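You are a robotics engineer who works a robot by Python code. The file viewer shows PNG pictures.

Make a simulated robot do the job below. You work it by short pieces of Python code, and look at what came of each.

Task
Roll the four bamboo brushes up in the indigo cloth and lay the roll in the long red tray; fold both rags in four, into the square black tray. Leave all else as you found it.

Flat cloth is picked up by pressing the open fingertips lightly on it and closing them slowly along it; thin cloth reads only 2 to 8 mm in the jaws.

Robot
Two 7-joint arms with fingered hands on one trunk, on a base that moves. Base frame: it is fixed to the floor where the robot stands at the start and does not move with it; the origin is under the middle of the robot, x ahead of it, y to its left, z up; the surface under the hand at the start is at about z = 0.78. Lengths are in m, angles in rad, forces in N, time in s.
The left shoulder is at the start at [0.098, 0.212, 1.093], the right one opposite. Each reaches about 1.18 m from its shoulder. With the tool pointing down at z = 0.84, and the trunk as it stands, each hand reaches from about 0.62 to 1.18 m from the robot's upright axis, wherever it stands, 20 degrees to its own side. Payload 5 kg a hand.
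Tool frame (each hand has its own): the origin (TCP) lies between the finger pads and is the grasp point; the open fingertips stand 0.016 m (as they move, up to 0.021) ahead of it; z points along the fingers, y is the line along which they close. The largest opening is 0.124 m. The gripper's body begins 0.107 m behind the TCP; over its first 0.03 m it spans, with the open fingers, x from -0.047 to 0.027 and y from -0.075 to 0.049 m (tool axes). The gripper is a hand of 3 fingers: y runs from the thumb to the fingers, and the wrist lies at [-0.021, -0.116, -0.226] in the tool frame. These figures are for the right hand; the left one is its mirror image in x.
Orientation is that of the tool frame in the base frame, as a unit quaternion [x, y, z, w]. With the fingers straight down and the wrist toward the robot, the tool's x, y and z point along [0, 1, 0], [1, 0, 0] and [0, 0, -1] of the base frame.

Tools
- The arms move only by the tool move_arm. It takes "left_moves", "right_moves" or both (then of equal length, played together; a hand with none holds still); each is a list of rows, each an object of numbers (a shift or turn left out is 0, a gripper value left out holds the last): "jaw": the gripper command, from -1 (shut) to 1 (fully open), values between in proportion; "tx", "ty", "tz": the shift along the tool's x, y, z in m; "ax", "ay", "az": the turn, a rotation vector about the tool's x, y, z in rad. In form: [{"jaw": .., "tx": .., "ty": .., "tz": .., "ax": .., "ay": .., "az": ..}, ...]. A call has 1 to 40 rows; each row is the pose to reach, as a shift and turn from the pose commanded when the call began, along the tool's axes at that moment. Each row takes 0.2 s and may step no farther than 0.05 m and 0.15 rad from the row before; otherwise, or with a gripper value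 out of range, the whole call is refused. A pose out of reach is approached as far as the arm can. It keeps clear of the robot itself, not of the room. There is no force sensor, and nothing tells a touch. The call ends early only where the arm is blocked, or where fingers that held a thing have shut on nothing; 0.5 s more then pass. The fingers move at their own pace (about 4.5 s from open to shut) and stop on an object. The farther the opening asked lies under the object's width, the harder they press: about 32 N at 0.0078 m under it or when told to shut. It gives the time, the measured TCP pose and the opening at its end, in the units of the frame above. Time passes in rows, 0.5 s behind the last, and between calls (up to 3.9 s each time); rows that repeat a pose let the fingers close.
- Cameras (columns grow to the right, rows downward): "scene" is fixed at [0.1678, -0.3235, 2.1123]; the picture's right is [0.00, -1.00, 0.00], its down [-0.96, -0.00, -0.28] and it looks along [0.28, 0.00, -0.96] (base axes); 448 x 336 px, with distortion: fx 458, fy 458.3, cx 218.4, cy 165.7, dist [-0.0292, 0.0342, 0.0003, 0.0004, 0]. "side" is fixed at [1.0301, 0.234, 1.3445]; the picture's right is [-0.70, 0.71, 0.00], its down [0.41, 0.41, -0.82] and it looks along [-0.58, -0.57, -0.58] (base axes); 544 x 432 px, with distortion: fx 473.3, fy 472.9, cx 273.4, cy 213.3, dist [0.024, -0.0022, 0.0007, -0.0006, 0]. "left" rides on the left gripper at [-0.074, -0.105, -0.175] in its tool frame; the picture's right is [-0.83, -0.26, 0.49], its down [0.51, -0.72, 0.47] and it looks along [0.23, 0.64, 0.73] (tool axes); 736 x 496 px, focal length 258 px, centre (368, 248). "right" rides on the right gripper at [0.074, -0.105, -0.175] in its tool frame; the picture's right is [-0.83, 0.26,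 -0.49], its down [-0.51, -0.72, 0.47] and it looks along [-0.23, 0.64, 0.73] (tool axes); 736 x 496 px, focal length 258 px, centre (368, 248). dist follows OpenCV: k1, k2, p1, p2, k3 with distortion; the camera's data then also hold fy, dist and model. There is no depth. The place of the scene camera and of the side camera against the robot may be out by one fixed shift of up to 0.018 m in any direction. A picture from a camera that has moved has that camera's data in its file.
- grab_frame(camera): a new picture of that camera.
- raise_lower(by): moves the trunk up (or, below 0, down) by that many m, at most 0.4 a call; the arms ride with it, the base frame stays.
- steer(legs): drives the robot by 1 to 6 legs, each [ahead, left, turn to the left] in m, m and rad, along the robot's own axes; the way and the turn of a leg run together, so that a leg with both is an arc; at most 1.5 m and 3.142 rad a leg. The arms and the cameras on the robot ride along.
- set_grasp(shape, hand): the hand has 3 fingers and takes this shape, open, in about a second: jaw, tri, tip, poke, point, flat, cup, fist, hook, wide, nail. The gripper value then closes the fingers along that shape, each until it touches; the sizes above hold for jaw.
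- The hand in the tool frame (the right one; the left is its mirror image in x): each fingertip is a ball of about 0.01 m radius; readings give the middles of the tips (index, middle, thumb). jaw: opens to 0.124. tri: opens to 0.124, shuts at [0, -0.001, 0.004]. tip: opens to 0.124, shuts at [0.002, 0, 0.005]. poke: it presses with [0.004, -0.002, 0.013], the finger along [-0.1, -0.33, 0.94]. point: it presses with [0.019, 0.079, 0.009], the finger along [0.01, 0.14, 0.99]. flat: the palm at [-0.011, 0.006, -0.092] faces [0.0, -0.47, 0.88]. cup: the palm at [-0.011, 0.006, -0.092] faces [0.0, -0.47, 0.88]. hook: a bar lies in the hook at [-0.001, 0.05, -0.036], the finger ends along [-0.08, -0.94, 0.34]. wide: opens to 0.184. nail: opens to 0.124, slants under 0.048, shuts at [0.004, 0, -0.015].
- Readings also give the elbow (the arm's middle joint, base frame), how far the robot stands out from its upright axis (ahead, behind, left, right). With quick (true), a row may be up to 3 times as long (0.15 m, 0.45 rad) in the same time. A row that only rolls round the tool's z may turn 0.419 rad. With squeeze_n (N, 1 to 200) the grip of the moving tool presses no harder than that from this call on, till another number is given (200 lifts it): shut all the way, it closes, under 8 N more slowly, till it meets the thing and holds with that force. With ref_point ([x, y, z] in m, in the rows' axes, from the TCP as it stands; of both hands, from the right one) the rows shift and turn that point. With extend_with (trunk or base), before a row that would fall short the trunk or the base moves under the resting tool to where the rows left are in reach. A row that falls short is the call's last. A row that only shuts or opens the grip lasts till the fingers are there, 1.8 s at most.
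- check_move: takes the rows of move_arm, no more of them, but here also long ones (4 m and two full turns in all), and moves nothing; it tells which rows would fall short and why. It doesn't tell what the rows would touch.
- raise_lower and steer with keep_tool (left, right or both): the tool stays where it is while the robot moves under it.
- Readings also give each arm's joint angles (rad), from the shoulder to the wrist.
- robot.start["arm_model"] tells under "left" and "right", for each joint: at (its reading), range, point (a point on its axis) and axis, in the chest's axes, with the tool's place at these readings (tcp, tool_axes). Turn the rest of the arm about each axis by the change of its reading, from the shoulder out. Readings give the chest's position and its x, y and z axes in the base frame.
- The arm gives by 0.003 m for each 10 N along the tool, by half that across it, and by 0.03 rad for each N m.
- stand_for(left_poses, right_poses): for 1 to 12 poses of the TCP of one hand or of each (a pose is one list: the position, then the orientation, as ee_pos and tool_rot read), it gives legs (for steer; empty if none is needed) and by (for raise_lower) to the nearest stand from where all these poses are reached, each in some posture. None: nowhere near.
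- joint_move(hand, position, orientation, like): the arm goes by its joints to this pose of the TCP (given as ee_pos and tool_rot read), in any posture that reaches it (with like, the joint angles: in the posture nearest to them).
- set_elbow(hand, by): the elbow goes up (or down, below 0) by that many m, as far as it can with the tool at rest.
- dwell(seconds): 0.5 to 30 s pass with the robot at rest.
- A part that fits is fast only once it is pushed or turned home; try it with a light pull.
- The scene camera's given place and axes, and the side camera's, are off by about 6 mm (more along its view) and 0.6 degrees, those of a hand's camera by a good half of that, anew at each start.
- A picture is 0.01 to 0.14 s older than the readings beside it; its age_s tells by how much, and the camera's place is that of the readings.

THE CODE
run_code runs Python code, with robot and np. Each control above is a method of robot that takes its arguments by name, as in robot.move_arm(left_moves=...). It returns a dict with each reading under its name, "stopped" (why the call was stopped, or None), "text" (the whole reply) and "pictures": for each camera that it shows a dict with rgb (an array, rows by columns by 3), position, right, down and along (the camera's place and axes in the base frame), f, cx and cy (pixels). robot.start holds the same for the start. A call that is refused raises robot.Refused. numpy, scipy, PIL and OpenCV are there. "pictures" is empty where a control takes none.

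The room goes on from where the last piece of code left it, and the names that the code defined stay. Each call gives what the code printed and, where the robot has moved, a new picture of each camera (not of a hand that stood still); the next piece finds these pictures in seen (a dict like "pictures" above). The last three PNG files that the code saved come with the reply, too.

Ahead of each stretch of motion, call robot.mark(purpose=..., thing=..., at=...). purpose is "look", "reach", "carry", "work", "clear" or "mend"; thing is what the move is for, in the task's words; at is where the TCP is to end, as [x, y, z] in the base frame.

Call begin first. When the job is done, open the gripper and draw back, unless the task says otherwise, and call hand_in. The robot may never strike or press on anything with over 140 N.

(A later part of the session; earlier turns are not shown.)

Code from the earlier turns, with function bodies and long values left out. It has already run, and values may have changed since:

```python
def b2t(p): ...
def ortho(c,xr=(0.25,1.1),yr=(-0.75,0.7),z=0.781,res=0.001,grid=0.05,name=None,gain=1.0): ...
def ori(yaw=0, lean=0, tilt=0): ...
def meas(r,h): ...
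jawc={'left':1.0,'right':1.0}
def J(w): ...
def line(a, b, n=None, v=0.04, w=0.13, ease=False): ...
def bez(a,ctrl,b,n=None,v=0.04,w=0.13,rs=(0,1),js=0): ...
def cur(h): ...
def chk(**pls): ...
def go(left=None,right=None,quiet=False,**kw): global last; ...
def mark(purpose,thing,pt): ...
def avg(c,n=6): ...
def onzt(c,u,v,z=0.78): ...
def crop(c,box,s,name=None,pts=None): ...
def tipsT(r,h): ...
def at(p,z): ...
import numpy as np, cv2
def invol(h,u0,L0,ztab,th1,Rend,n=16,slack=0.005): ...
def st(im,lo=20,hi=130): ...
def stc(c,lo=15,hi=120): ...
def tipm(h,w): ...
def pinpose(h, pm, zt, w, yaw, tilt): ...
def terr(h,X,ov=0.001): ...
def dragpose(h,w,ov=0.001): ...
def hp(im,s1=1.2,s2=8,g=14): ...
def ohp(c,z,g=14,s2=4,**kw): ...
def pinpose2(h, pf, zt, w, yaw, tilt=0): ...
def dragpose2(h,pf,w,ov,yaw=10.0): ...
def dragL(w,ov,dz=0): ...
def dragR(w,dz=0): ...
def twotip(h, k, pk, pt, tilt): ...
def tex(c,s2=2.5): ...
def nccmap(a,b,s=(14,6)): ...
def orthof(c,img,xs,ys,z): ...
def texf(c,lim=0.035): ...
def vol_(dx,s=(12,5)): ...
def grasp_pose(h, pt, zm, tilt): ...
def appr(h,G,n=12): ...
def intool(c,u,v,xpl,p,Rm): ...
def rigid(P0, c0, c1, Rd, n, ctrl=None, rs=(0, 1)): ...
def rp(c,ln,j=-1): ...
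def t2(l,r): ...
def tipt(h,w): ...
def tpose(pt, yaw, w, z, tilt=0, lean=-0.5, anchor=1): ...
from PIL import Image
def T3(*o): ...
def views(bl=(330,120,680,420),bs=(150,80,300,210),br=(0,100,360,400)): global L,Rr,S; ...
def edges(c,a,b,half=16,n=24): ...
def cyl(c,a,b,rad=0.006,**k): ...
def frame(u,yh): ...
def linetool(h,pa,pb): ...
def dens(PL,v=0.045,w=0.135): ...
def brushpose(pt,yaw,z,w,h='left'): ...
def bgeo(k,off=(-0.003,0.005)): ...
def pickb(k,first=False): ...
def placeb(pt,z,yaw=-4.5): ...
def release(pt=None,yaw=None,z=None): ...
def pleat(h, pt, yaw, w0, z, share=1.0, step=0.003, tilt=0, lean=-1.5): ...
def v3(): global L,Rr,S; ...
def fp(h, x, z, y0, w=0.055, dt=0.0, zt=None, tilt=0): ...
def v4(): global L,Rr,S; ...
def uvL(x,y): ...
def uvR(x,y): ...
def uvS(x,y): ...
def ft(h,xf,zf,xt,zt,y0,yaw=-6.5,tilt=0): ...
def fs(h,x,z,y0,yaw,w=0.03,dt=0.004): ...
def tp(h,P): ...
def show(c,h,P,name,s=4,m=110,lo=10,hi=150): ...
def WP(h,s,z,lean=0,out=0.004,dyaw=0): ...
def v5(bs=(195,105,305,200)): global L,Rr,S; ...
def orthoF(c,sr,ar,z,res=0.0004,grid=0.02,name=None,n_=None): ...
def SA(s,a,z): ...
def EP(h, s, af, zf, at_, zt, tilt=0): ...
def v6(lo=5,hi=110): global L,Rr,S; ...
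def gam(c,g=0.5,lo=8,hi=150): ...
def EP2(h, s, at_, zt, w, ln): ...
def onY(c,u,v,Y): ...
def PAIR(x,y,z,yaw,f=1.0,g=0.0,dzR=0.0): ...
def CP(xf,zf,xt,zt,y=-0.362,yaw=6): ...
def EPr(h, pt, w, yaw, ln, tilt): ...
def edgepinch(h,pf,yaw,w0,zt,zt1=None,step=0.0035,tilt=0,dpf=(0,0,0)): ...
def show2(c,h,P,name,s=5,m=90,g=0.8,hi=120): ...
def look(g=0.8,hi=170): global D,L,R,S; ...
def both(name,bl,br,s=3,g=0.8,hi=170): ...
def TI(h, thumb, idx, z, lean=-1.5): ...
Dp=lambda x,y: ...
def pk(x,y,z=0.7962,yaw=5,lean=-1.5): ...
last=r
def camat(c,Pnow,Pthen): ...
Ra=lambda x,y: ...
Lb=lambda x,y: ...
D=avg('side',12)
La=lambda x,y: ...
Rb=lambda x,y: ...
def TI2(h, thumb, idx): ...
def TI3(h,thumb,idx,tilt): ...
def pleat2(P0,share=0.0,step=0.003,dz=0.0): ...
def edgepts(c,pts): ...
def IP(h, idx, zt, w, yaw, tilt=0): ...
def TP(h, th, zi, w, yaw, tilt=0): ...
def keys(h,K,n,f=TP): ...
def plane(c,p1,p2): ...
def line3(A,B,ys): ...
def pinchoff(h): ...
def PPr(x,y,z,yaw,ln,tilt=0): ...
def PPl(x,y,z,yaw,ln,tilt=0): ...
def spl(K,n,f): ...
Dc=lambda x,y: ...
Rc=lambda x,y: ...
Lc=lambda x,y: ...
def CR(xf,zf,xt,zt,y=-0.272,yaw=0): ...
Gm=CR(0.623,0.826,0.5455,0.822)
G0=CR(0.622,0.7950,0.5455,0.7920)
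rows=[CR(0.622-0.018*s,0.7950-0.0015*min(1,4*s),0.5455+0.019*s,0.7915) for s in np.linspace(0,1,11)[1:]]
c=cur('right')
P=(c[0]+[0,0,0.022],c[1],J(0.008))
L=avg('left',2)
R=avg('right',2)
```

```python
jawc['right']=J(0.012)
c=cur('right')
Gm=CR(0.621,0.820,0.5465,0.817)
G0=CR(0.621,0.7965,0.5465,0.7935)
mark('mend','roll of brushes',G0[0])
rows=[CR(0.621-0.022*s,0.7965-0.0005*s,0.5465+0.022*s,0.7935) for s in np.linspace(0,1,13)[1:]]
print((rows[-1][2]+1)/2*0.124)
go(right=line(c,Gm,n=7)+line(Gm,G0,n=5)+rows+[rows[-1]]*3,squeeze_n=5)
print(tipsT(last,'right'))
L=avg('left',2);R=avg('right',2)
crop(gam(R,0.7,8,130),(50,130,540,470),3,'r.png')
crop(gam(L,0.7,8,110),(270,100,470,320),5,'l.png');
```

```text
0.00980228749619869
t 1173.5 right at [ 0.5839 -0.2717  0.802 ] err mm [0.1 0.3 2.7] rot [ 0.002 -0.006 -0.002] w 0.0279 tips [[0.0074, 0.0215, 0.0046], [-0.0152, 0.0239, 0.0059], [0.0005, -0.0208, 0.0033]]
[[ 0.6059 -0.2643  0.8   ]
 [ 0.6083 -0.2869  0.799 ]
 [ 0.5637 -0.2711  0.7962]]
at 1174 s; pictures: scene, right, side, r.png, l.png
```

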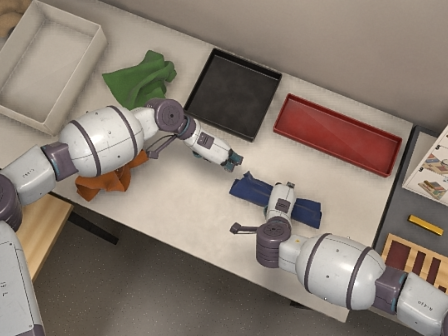

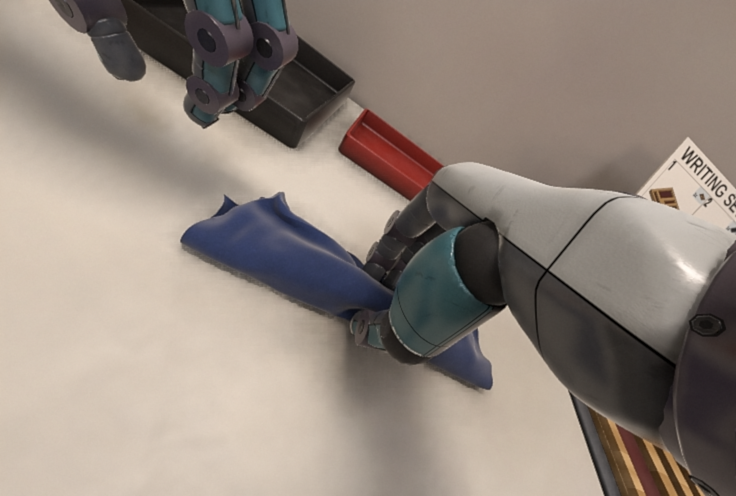

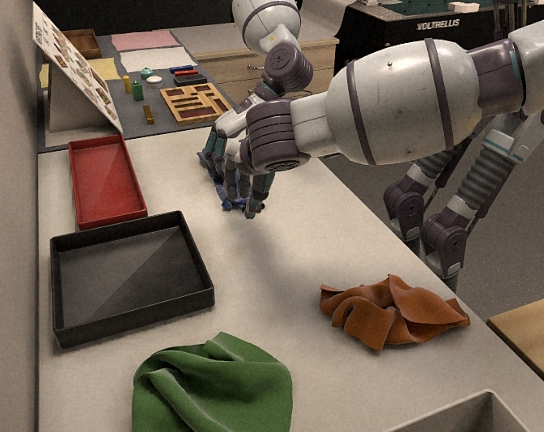

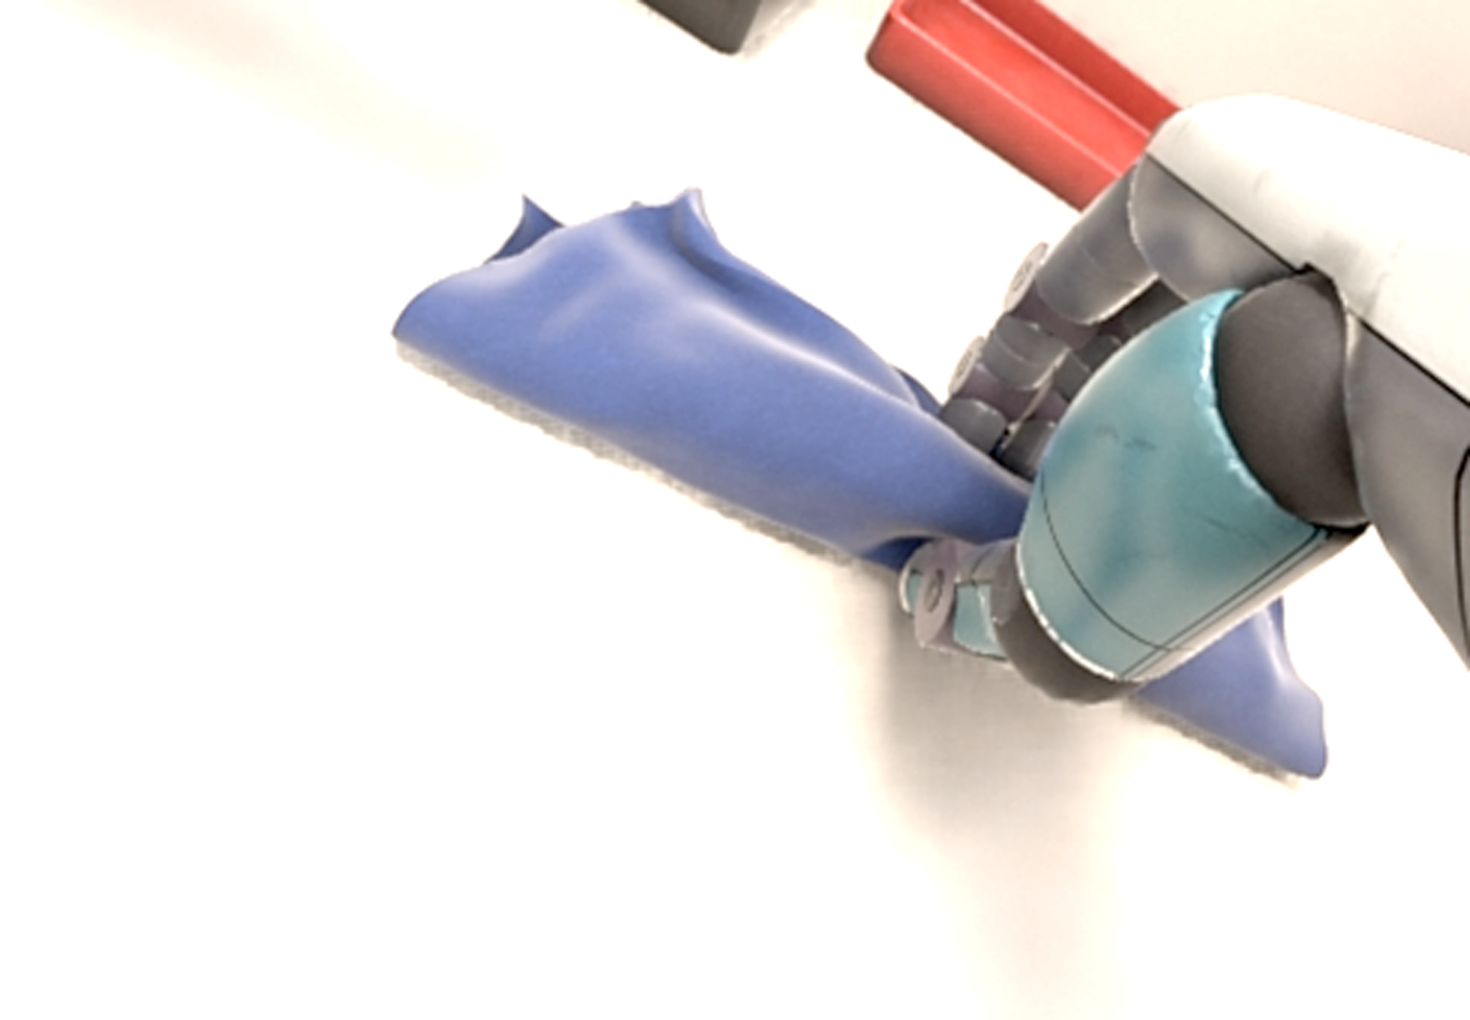

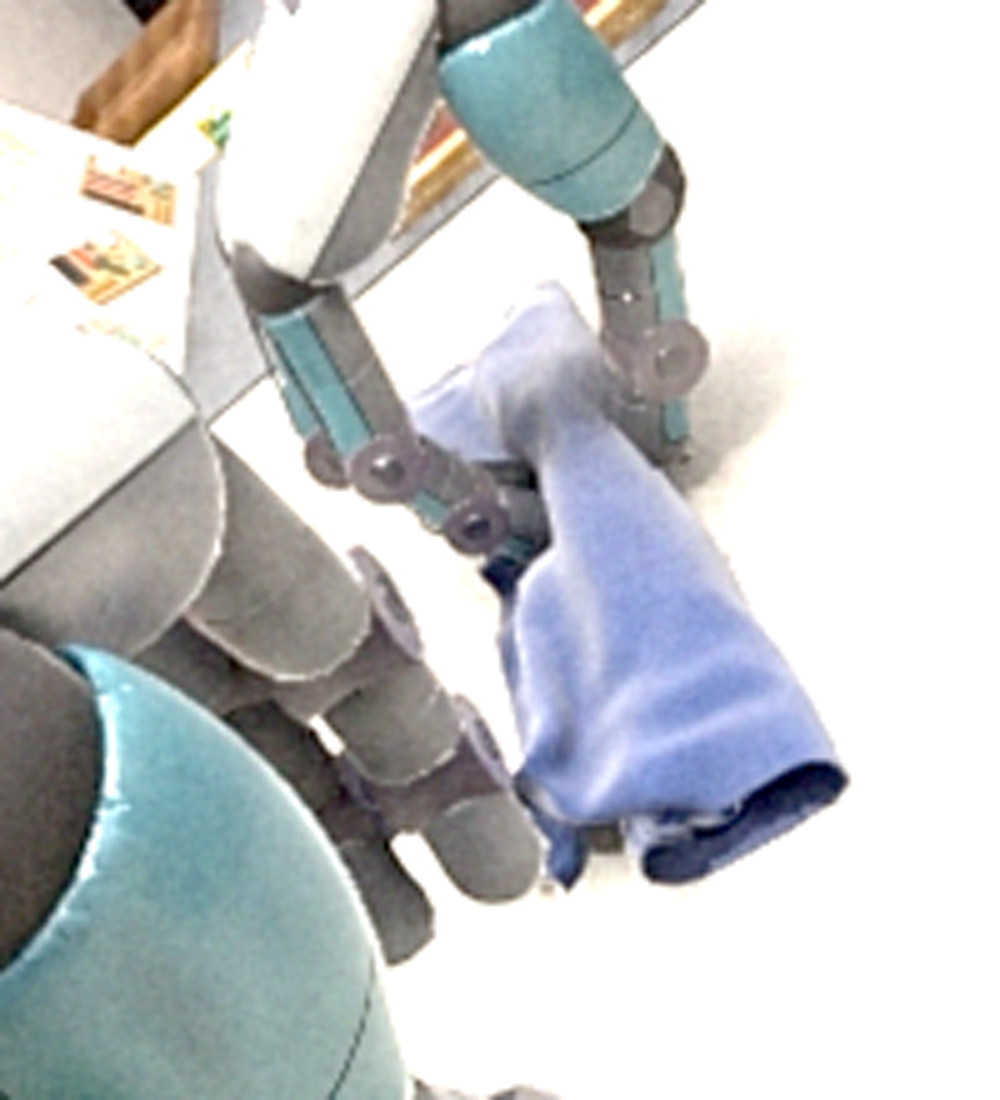

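```python
import linecache
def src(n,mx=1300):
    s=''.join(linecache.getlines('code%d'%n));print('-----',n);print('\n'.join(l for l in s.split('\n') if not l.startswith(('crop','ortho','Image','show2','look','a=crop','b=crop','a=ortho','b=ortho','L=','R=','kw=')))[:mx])
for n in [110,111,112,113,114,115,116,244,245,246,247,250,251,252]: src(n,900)
```

```text
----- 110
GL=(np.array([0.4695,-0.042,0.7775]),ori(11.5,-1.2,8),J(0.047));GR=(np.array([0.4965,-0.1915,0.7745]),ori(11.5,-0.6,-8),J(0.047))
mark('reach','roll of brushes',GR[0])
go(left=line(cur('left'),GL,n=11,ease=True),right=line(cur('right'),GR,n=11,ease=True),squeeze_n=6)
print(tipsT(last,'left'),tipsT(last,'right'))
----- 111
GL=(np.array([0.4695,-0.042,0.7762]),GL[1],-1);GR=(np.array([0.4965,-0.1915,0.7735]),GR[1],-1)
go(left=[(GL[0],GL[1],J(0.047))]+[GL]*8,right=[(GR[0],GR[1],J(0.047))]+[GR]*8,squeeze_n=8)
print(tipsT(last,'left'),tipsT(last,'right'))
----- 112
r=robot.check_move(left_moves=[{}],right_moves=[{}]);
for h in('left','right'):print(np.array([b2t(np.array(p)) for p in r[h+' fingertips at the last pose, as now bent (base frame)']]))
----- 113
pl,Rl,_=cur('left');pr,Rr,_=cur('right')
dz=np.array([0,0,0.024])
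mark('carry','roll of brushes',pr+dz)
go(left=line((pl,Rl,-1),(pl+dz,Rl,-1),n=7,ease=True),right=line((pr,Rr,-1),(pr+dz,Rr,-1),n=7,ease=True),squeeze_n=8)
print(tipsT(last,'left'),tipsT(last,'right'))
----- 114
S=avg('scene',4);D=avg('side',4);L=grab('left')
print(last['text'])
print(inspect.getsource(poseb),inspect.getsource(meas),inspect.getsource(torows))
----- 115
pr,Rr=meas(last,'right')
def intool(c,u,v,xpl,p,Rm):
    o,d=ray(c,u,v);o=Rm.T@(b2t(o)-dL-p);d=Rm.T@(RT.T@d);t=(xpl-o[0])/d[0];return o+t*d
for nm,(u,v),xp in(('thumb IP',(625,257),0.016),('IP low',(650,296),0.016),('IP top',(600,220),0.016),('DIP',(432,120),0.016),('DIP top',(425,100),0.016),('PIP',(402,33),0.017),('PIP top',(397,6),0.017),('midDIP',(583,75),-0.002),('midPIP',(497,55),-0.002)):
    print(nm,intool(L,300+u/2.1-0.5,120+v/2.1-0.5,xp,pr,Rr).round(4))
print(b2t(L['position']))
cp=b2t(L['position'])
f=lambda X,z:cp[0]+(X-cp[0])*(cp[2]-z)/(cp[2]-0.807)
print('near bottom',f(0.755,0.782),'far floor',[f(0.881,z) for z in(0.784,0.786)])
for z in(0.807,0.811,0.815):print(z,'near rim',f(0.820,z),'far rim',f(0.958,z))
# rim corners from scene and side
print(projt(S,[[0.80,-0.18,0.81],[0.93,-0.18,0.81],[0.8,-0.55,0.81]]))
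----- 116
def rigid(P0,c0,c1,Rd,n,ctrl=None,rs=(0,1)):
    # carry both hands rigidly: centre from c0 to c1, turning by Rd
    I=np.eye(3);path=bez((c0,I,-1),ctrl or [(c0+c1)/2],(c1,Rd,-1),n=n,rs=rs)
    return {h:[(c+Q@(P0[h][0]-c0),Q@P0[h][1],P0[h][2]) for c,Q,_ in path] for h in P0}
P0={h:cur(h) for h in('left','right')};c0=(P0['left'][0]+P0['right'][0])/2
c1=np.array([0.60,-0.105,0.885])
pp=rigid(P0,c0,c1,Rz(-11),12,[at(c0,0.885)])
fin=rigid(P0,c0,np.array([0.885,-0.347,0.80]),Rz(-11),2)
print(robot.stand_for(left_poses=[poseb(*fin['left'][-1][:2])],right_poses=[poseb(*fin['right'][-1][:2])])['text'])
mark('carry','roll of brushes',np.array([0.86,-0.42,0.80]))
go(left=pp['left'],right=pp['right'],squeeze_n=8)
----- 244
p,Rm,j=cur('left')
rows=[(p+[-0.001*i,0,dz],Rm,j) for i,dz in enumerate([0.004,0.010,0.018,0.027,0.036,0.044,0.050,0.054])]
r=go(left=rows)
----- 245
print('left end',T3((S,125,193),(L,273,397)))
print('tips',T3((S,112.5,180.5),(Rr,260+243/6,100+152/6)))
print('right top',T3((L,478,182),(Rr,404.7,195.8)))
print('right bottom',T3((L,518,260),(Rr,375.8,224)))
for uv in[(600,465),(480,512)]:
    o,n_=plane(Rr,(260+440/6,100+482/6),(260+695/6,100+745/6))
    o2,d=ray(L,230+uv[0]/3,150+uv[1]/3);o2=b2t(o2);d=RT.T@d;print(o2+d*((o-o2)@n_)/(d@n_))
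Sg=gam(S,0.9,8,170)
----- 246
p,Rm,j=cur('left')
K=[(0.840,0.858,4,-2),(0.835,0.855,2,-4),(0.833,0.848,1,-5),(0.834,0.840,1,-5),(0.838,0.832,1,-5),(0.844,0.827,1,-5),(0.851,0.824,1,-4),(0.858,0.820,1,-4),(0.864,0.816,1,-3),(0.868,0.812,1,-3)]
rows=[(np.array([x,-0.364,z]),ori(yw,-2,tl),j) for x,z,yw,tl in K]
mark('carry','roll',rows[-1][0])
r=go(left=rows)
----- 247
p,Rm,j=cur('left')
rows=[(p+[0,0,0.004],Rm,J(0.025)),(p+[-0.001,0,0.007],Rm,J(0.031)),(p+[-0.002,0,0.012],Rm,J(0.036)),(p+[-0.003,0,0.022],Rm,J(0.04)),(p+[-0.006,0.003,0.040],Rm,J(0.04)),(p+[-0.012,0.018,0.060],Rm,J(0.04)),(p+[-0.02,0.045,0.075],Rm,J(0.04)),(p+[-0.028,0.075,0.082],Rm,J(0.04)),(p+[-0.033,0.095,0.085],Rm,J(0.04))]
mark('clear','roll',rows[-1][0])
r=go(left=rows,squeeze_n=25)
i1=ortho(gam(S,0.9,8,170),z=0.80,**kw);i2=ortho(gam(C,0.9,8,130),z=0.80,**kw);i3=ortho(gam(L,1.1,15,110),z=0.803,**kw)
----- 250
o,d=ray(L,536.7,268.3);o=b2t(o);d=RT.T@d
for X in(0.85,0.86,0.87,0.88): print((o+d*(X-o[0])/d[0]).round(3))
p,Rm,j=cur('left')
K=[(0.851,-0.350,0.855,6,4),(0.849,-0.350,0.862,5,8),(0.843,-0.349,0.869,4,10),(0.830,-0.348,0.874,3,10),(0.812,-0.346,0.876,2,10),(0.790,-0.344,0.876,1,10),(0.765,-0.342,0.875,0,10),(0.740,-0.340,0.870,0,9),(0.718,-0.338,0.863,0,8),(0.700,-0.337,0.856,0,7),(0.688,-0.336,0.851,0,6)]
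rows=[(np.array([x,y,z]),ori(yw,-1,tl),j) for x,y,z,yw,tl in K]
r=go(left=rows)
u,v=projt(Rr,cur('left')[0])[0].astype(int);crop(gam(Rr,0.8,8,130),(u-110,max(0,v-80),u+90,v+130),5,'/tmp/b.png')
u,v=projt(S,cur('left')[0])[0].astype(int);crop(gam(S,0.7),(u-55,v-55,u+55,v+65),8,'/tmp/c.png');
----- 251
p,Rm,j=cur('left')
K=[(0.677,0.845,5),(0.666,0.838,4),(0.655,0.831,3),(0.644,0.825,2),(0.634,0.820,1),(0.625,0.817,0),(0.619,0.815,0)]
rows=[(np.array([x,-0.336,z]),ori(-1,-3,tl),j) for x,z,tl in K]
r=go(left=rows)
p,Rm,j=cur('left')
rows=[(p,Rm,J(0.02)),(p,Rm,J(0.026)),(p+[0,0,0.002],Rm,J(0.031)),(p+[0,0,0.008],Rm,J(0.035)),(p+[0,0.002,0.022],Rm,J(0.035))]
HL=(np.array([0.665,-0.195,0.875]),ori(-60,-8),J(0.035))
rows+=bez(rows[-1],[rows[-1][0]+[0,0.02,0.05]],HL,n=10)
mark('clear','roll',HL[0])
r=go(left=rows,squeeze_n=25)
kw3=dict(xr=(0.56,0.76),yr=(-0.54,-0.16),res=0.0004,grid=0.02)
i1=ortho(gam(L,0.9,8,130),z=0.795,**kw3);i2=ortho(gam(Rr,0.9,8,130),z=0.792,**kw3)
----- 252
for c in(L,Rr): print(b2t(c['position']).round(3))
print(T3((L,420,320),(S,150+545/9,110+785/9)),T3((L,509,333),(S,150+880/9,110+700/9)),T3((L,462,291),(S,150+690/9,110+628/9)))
at 1174 s; pictures: none, as the robot has not moved
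```

```python
c=cur('right');cl=cur('left')
Po=CR(0.621,0.803,0.5465,0.800)
HR=(np.array([0.586,-0.352,0.85]),ori(0,-0.6,-9),J(0.06))
HL=(np.array([0.588,-0.198,0.853]),ori(0,-1.2,9),J(0.06))
pr=line((c[0]+[0,0,0.003],c[1],c[2]),Po,n=5)+bez(Po,[Po[0]+[0,0,0.06]],HR,n=8)
pl=[cl]*6+bez(cl,[np.array([0.61,-0.10,0.87])],HL,n=17)
chk(left=pl,right=pr)
mark('mend','roll of brushes',[0.586,-0.352,0.775])
go(left=pl,right=pr,squeeze_n=25)
for h in('left','right'):
    r=robot.set_grasp(shape='nail',hand=h);last=r;jawc[h]=1.0;print(h,r[h+'_fingertips'],r[h+'_width'])
HR2=(np.array([0.586,-0.352,0.825]),HR[1],J(0.05));HL2=(np.array([0.588,-0.198,0.828]),HL[1],J(0.05))
go(left=line(cur('left'),HL2,n=14,ease=True),right=line(cur('right'),HR2,n=14,ease=True))
look()
print(tipsT(last,'left'),tipsT(last,'right'))
Image.fromarray(gam(R,0.7,8,150)['rgb']).resize((1472,992),Image.BICUBIC).save('r.png')
Image.fromarray(gam(L,0.7,8,150)['rgb']).resize((1472,992),Image.BICUBIC).save('l.png')
crop(gam(D,0.7,8,160),(180,115,295,225),9,'d.png');
```

```text
CHECK every row is in reach
left fingertips at the last pose, as now bent (base frame): [[0.479, -0.437, 0.85], [0.489, -0.416, 0.847], [0.433, -0.407, 0.85]]
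right fingertips at the last pose, as now bent (base frame): [[0.418, -0.558, 0.848], [0.412, -0.58, 0.843], [0.377, -0.549, 0.847]]
t 1179.6 left at [ 0.5877 -0.1978  0.8539] err mm [-0.3  0.2  0.9] rot [-0.004 -0.006 -0.001] w 0.058 tips [[-0.0104, 0.0384, 0.0054], [0.0152, 0.0398, 0.0053], [-0.0005, -0.0403, 0.003]]
t 1179.6 right at [ 0.5858 -0.3522  0.85  ] err mm [-0.2 -0.2  0. ] rot [0.002 0.005 0.001] w 0.0581 tips [[0.0077, 0.0388, 0.0055], [-0.0155, 0.0391, 0.0052], [0.0005, -0.0396, 0.004]]
left [[-0.0015, 0.0708, 0.0033], [0.0136, -0.0042, -0.051], [0.0003, -0.072, 0.0019]] 0.1179
right [[0.0001, 0.0706, 0.0034], [-0.0128, -0.0055, -0.0532], [-0.0002, -0.072, 0.0023]] 0.1179
t 1185.7 left at [ 0.5877 -0.1986  0.829 ] err mm [-0.3 -0.6  1. ] rot [-0.001 -0.005 -0.002] w 0.0497 tips [[-0.0026, 0.035, -0.0126], [0.0129, -0.0041, -0.0566], [-0.002, -0.036, -0.0149]]
t 1185.7 right at [ 0.5861 -0.3516  0.8252] err mm [0.1 0.4 0.2] rot [0.002 0.005 0.001] w 0.0502 tips [[0.0032, 0.0341, -0.0134], [-0.0133, -0.0033, -0.0565], [0.0021, -0.0351, -0.0138]]
[[ 0.6224 -0.1993  0.8428]
 [ 0.5823 -0.177   0.8827]
 [ 0.5514 -0.1982  0.8431]] [[ 0.6201 -0.3505  0.8391]
 [ 0.5825 -0.3737  0.8789]
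 [ 0.5509 -0.3518  0.839 ]]
at 1186 s; pictures: scene, right, left, side, r.png, l.png, d.png
```

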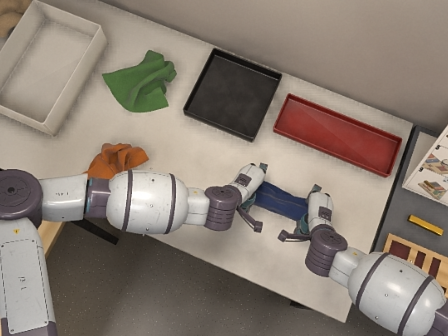

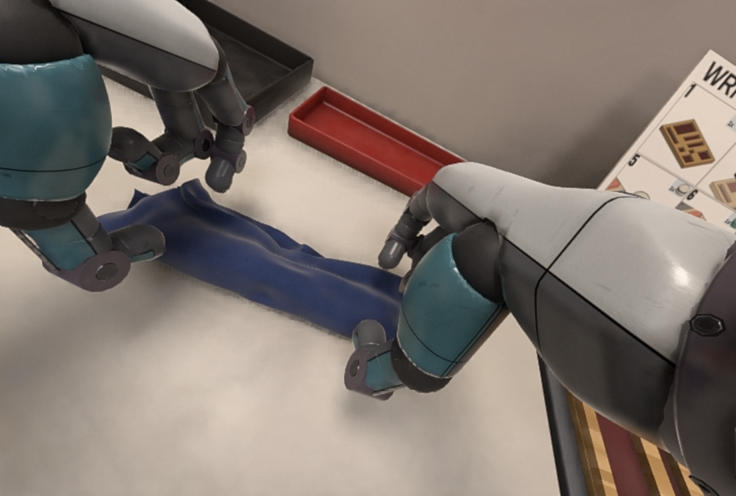

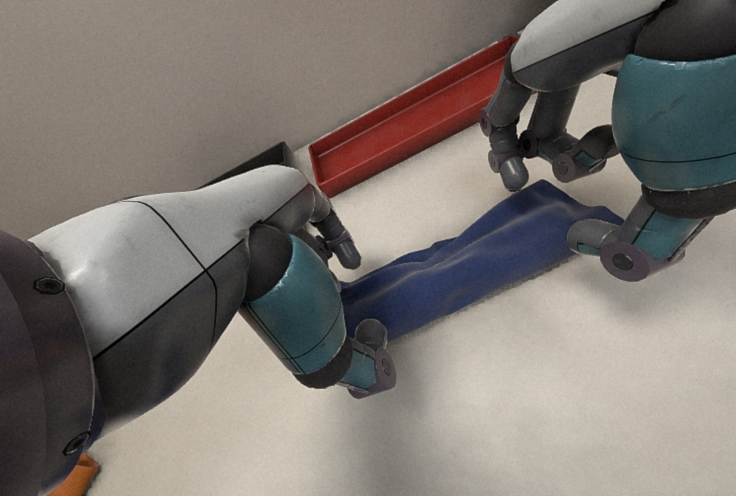

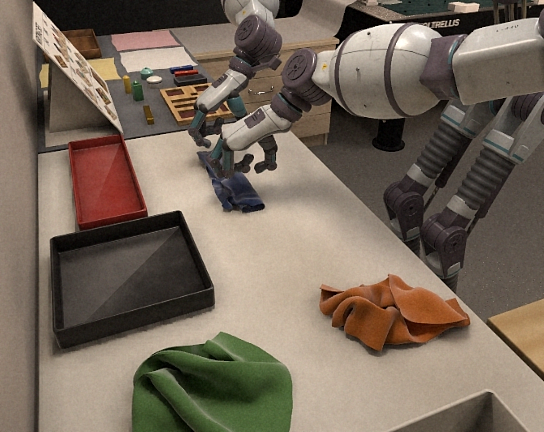

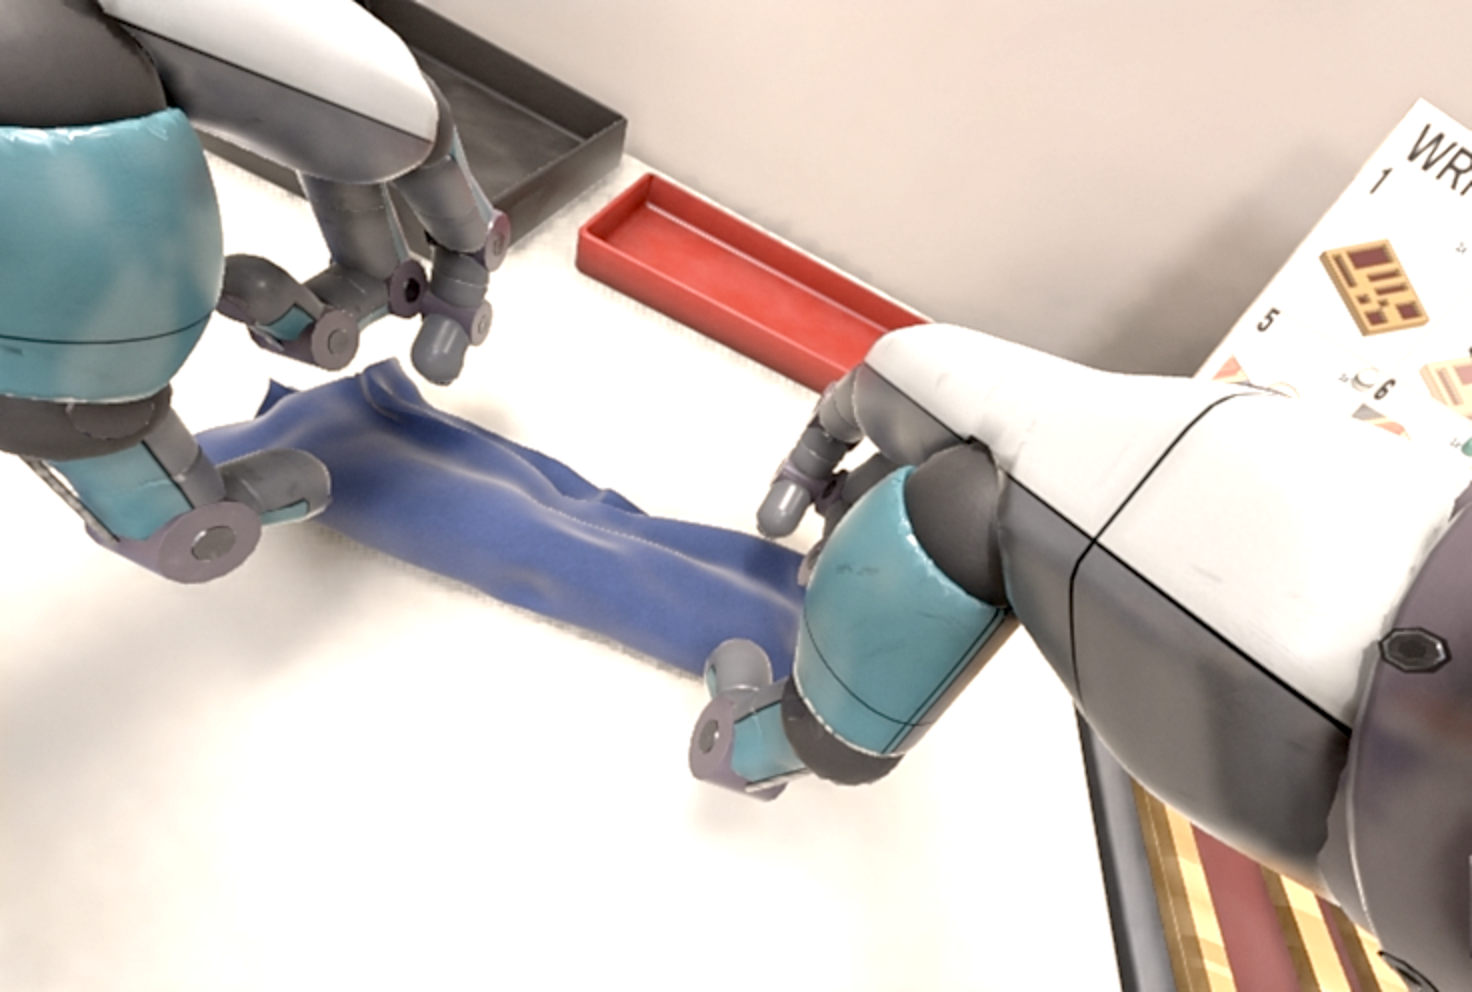

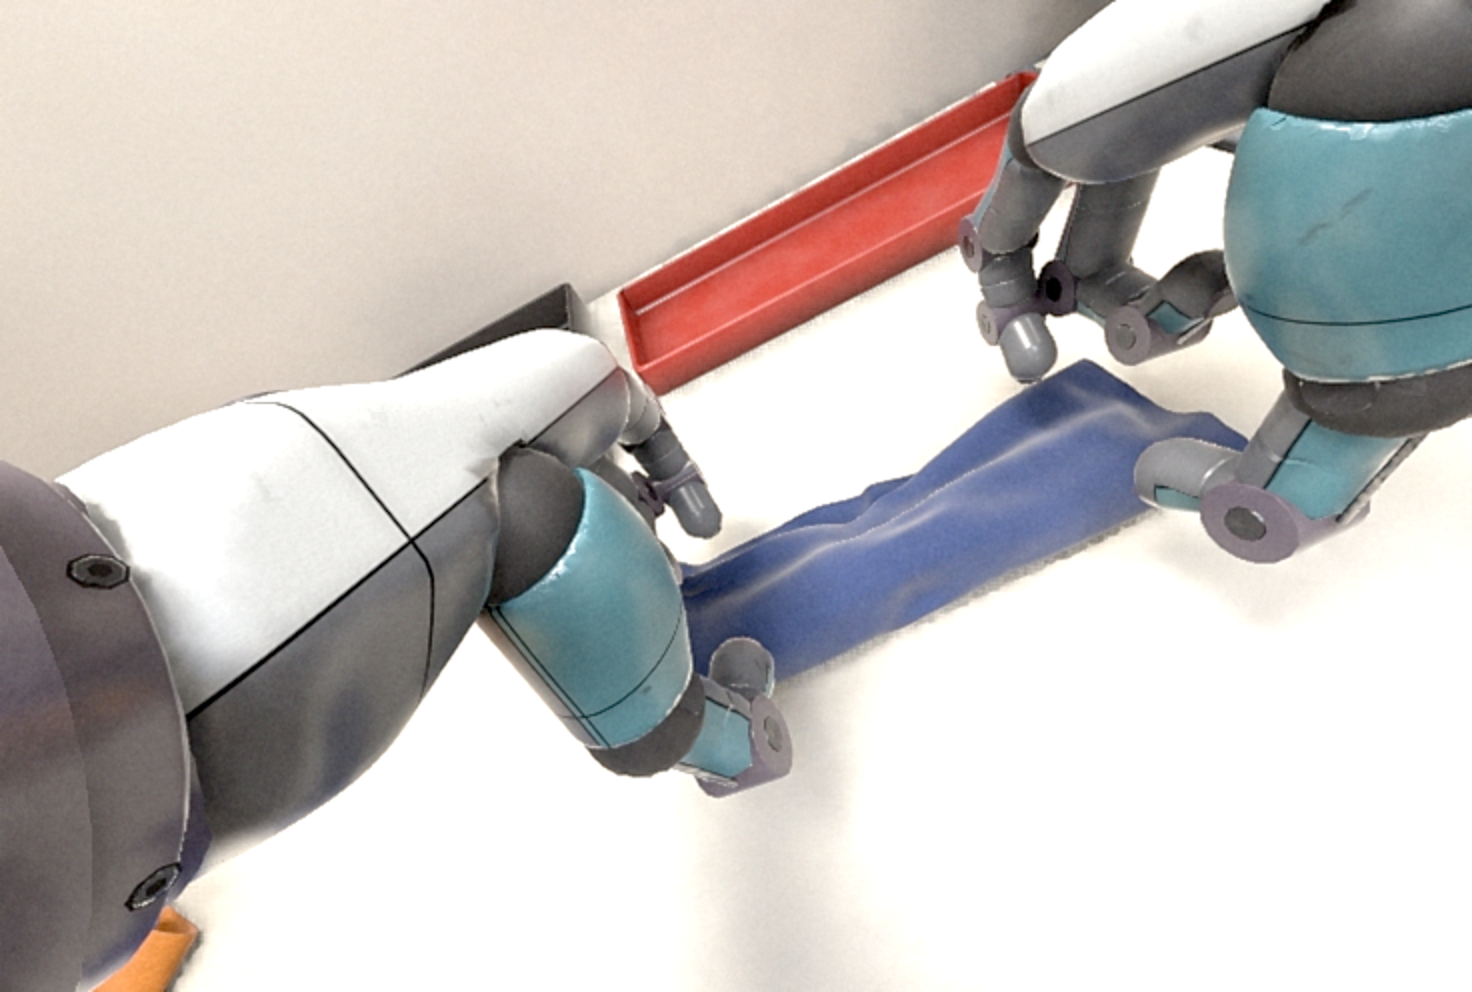

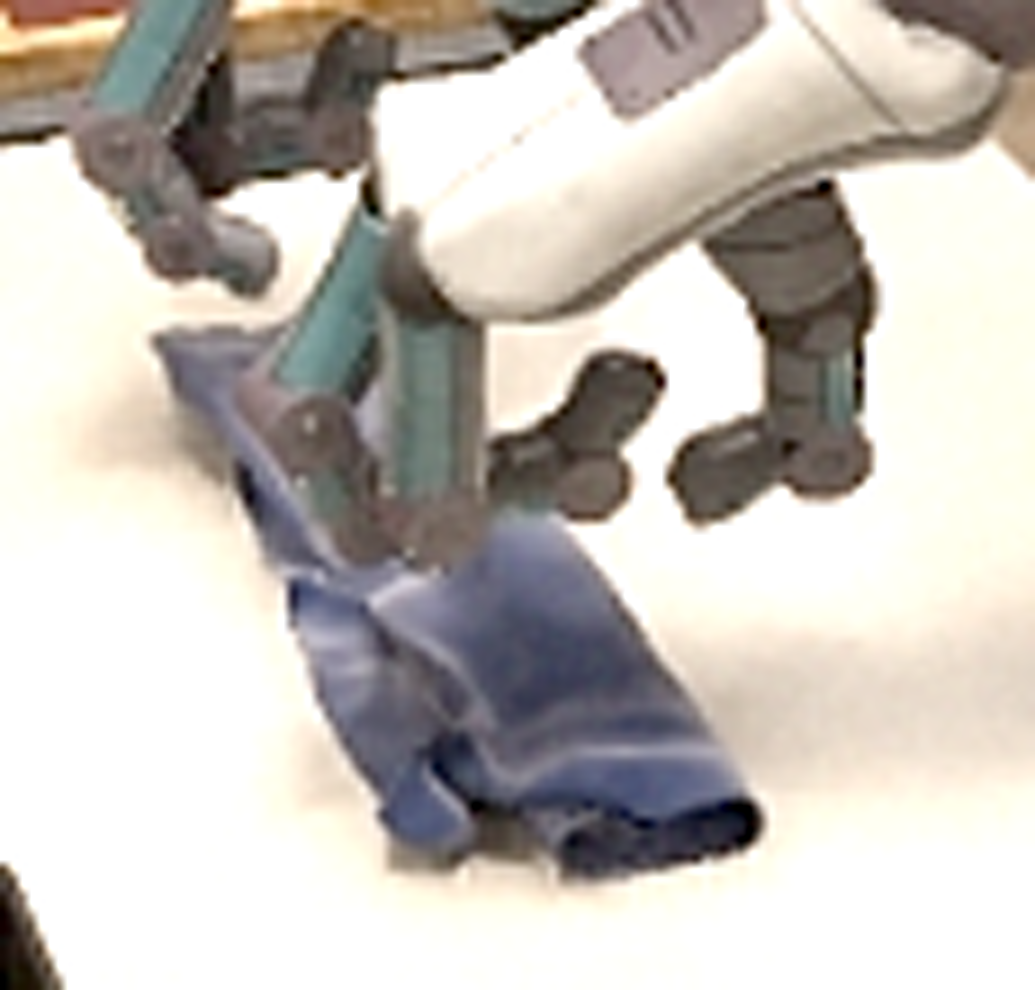

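```python
pR,RR=meas(last,'right');pL,RL=meas(last,'left')
def itool(c,u,v,xpl,p,Rm):
    o=b2t(c['position']);d=onzt(c,u,v,0.5)-o;o=Rm.T@(o-p);d=Rm.T@d;t=(xpl-o[0])/d[0];return (o+t*d).round(4)
for nm,(u,v),xp in(('thumb IP',(1243,523),0.016),('thumb tip',(1165,470),0.002),('DIP',(989,322),0.014),('PIP',(968,243),0.015),('idx tip',(1030,352),0.003),('midDIP',(1125,335),-0.003),('midPIP',(1052,288),-0.003)):
    print(nm,itool(L,u/2-0.25,v/2-0.25,xp,pR,RR))
# side camera: left hand's middle knuckles
for nm,(u,v),xp in(('midPIP',(432,527),0.025),('midDIP',(597,482),0.023),('thumbIP',(825,462),0.011),('PIP',(315,430),0.008)):
    print(nm,itool(D,180+u/9-2.5,115+v/9-0.5,xp,pL,RL))
ortho(gam(R,0.7,8,130),(0.53,0.68),(-0.43,-0.12),0.79,0.00025,0.02,'r.png')
ortho(gam(L,0.7,8,130),(0.53,0.68),(-0.43,-0.12),0.793,0.00025,0.02,'l.png');
```

```text
thumb IP [ 0.016  -0.0592 -0.0342]
thumb tip [ 0.002  -0.0279 -0.0155]
DIP [ 0.014   0.0539 -0.0291]
PIP [ 0.015   0.0733 -0.0543]
idx tip [ 0.003   0.0404 -0.0186]
midDIP [-0.003   0.0083 -0.043 ]
midPIP [-0.003   0.0443 -0.0425]
midPIP [ 0.025   0.0477 -0.0382]
midDIP [ 0.023   0.0086 -0.0414]
thumbIP [ 0.011  -0.0522 -0.0259]
PIP [ 0.008   0.0695 -0.0569]
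at 1186 s; pictures: r.png, l.png
```

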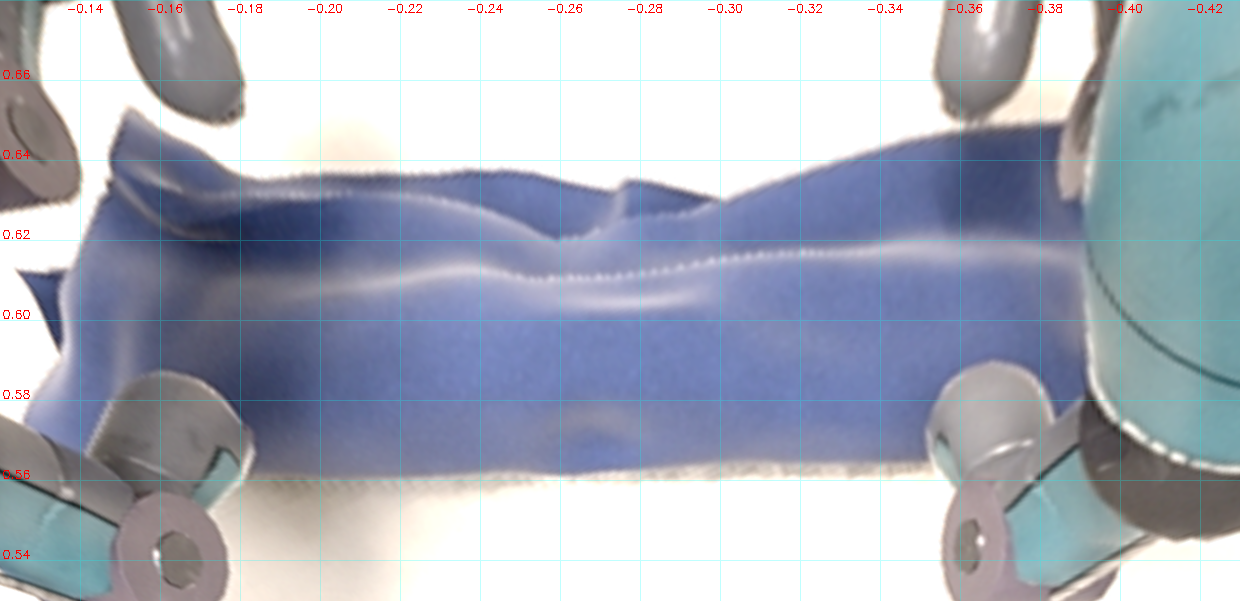

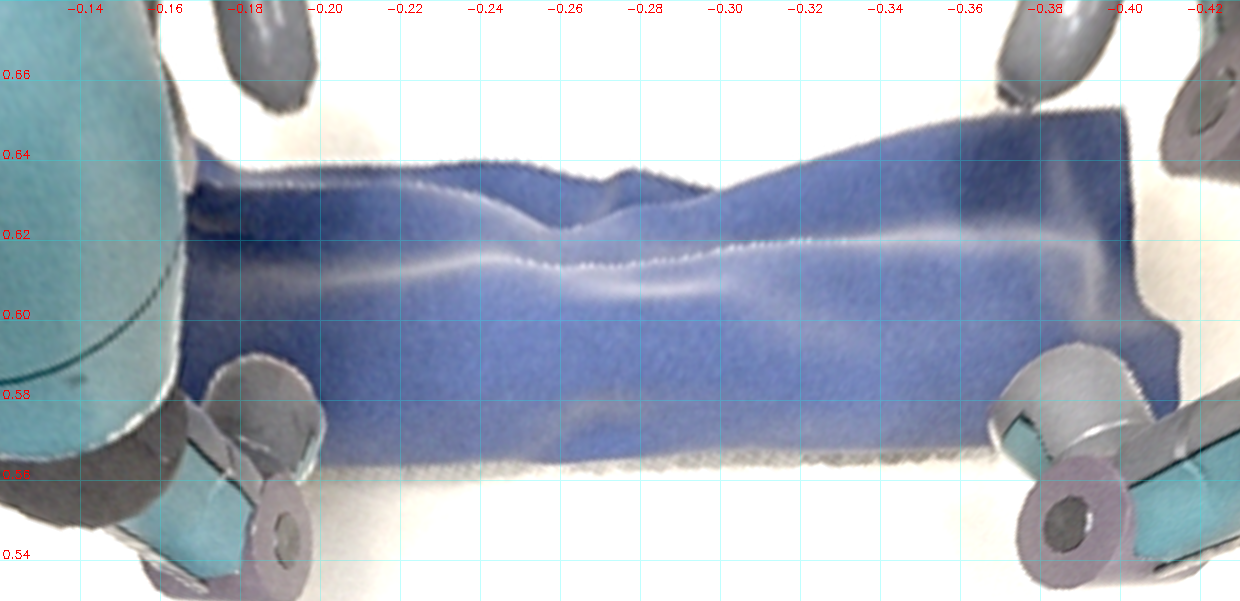

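```python
RRn=ori(9,-1.5,-3);RLn=ori(-9,-1.5,3)
GR=(np.array([0.590,-0.359,0.7752]),RRn,J(0.05));GL=(np.array([0.5895,-0.207,0.7782]),RLn,J(0.05))
pr=bez(cur('right'),[at(GR[0],0.81)],GR,n=10,rs=(0,0.6));pl=bez(cur('left'),[at(GL[0],0.813)],GL,n=10,rs=(0,0.6))
chk(left=pl,right=pr)
mark('reach','roll of brushes',GR[0])
go(left=pl,right=pr)
print(tipsT(last,'left'),tipsT(last,'right'))
L=avg('left',2);R=avg('right',2)
Image.fromarray(gam(R,0.7,8,150)['rgb'][60:420,0:540]).resize((1350,900),Image.BICUBIC).save('r.png')
Image.fromarray(gam(L,0.7,8,150)['rgb'][60:420,196:736]).resize((1350,900),Image.BICUBIC).save('l.png')
```

```text
CHECK every row is in reach
left fingertips at the last pose, as now bent (base frame): [[0.484, -0.447, 0.793], [0.46, -0.41, 0.835], [0.425, -0.408, 0.792]]
right fingertips at the last pose, as now bent (base frame): [[0.43, -0.572, 0.789], [0.387, -0.58, 0.831], [0.362, -0.555, 0.788]]
t 1188.1 left at [ 0.589  -0.2074  0.7797] err mm [-0.5 -0.4  1.5] rot [-0.002 -0.008 -0.003] w 0.0497 tips [[-0.0026, 0.035, -0.0126], [0.0129, -0.0041, -0.0566], [-0.002, -0.036, -0.0149]]
t 1188.1 right at [ 0.5899 -0.359   0.7766] err mm [-0.1 -0.   1.4] rot [0.001 0.    0.001] w 0.0501 tips [[0.0032, 0.0341, -0.0134], [-0.0133, -0.0033, -0.0565], [0.0018, -0.0351, -0.0149]]
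[[ 0.6228 -0.2148  0.7936]
 [ 0.5855 -0.1908  0.8354]
 [ 0.5528 -0.2028  0.7934]] [[ 0.6228 -0.3512  0.791 ]
 [ 0.5878 -0.3759  0.8322]
 [ 0.5547 -0.3636  0.7907]]
at 1188 s; pictures: scene, right, left, side, r.png, l.png
```

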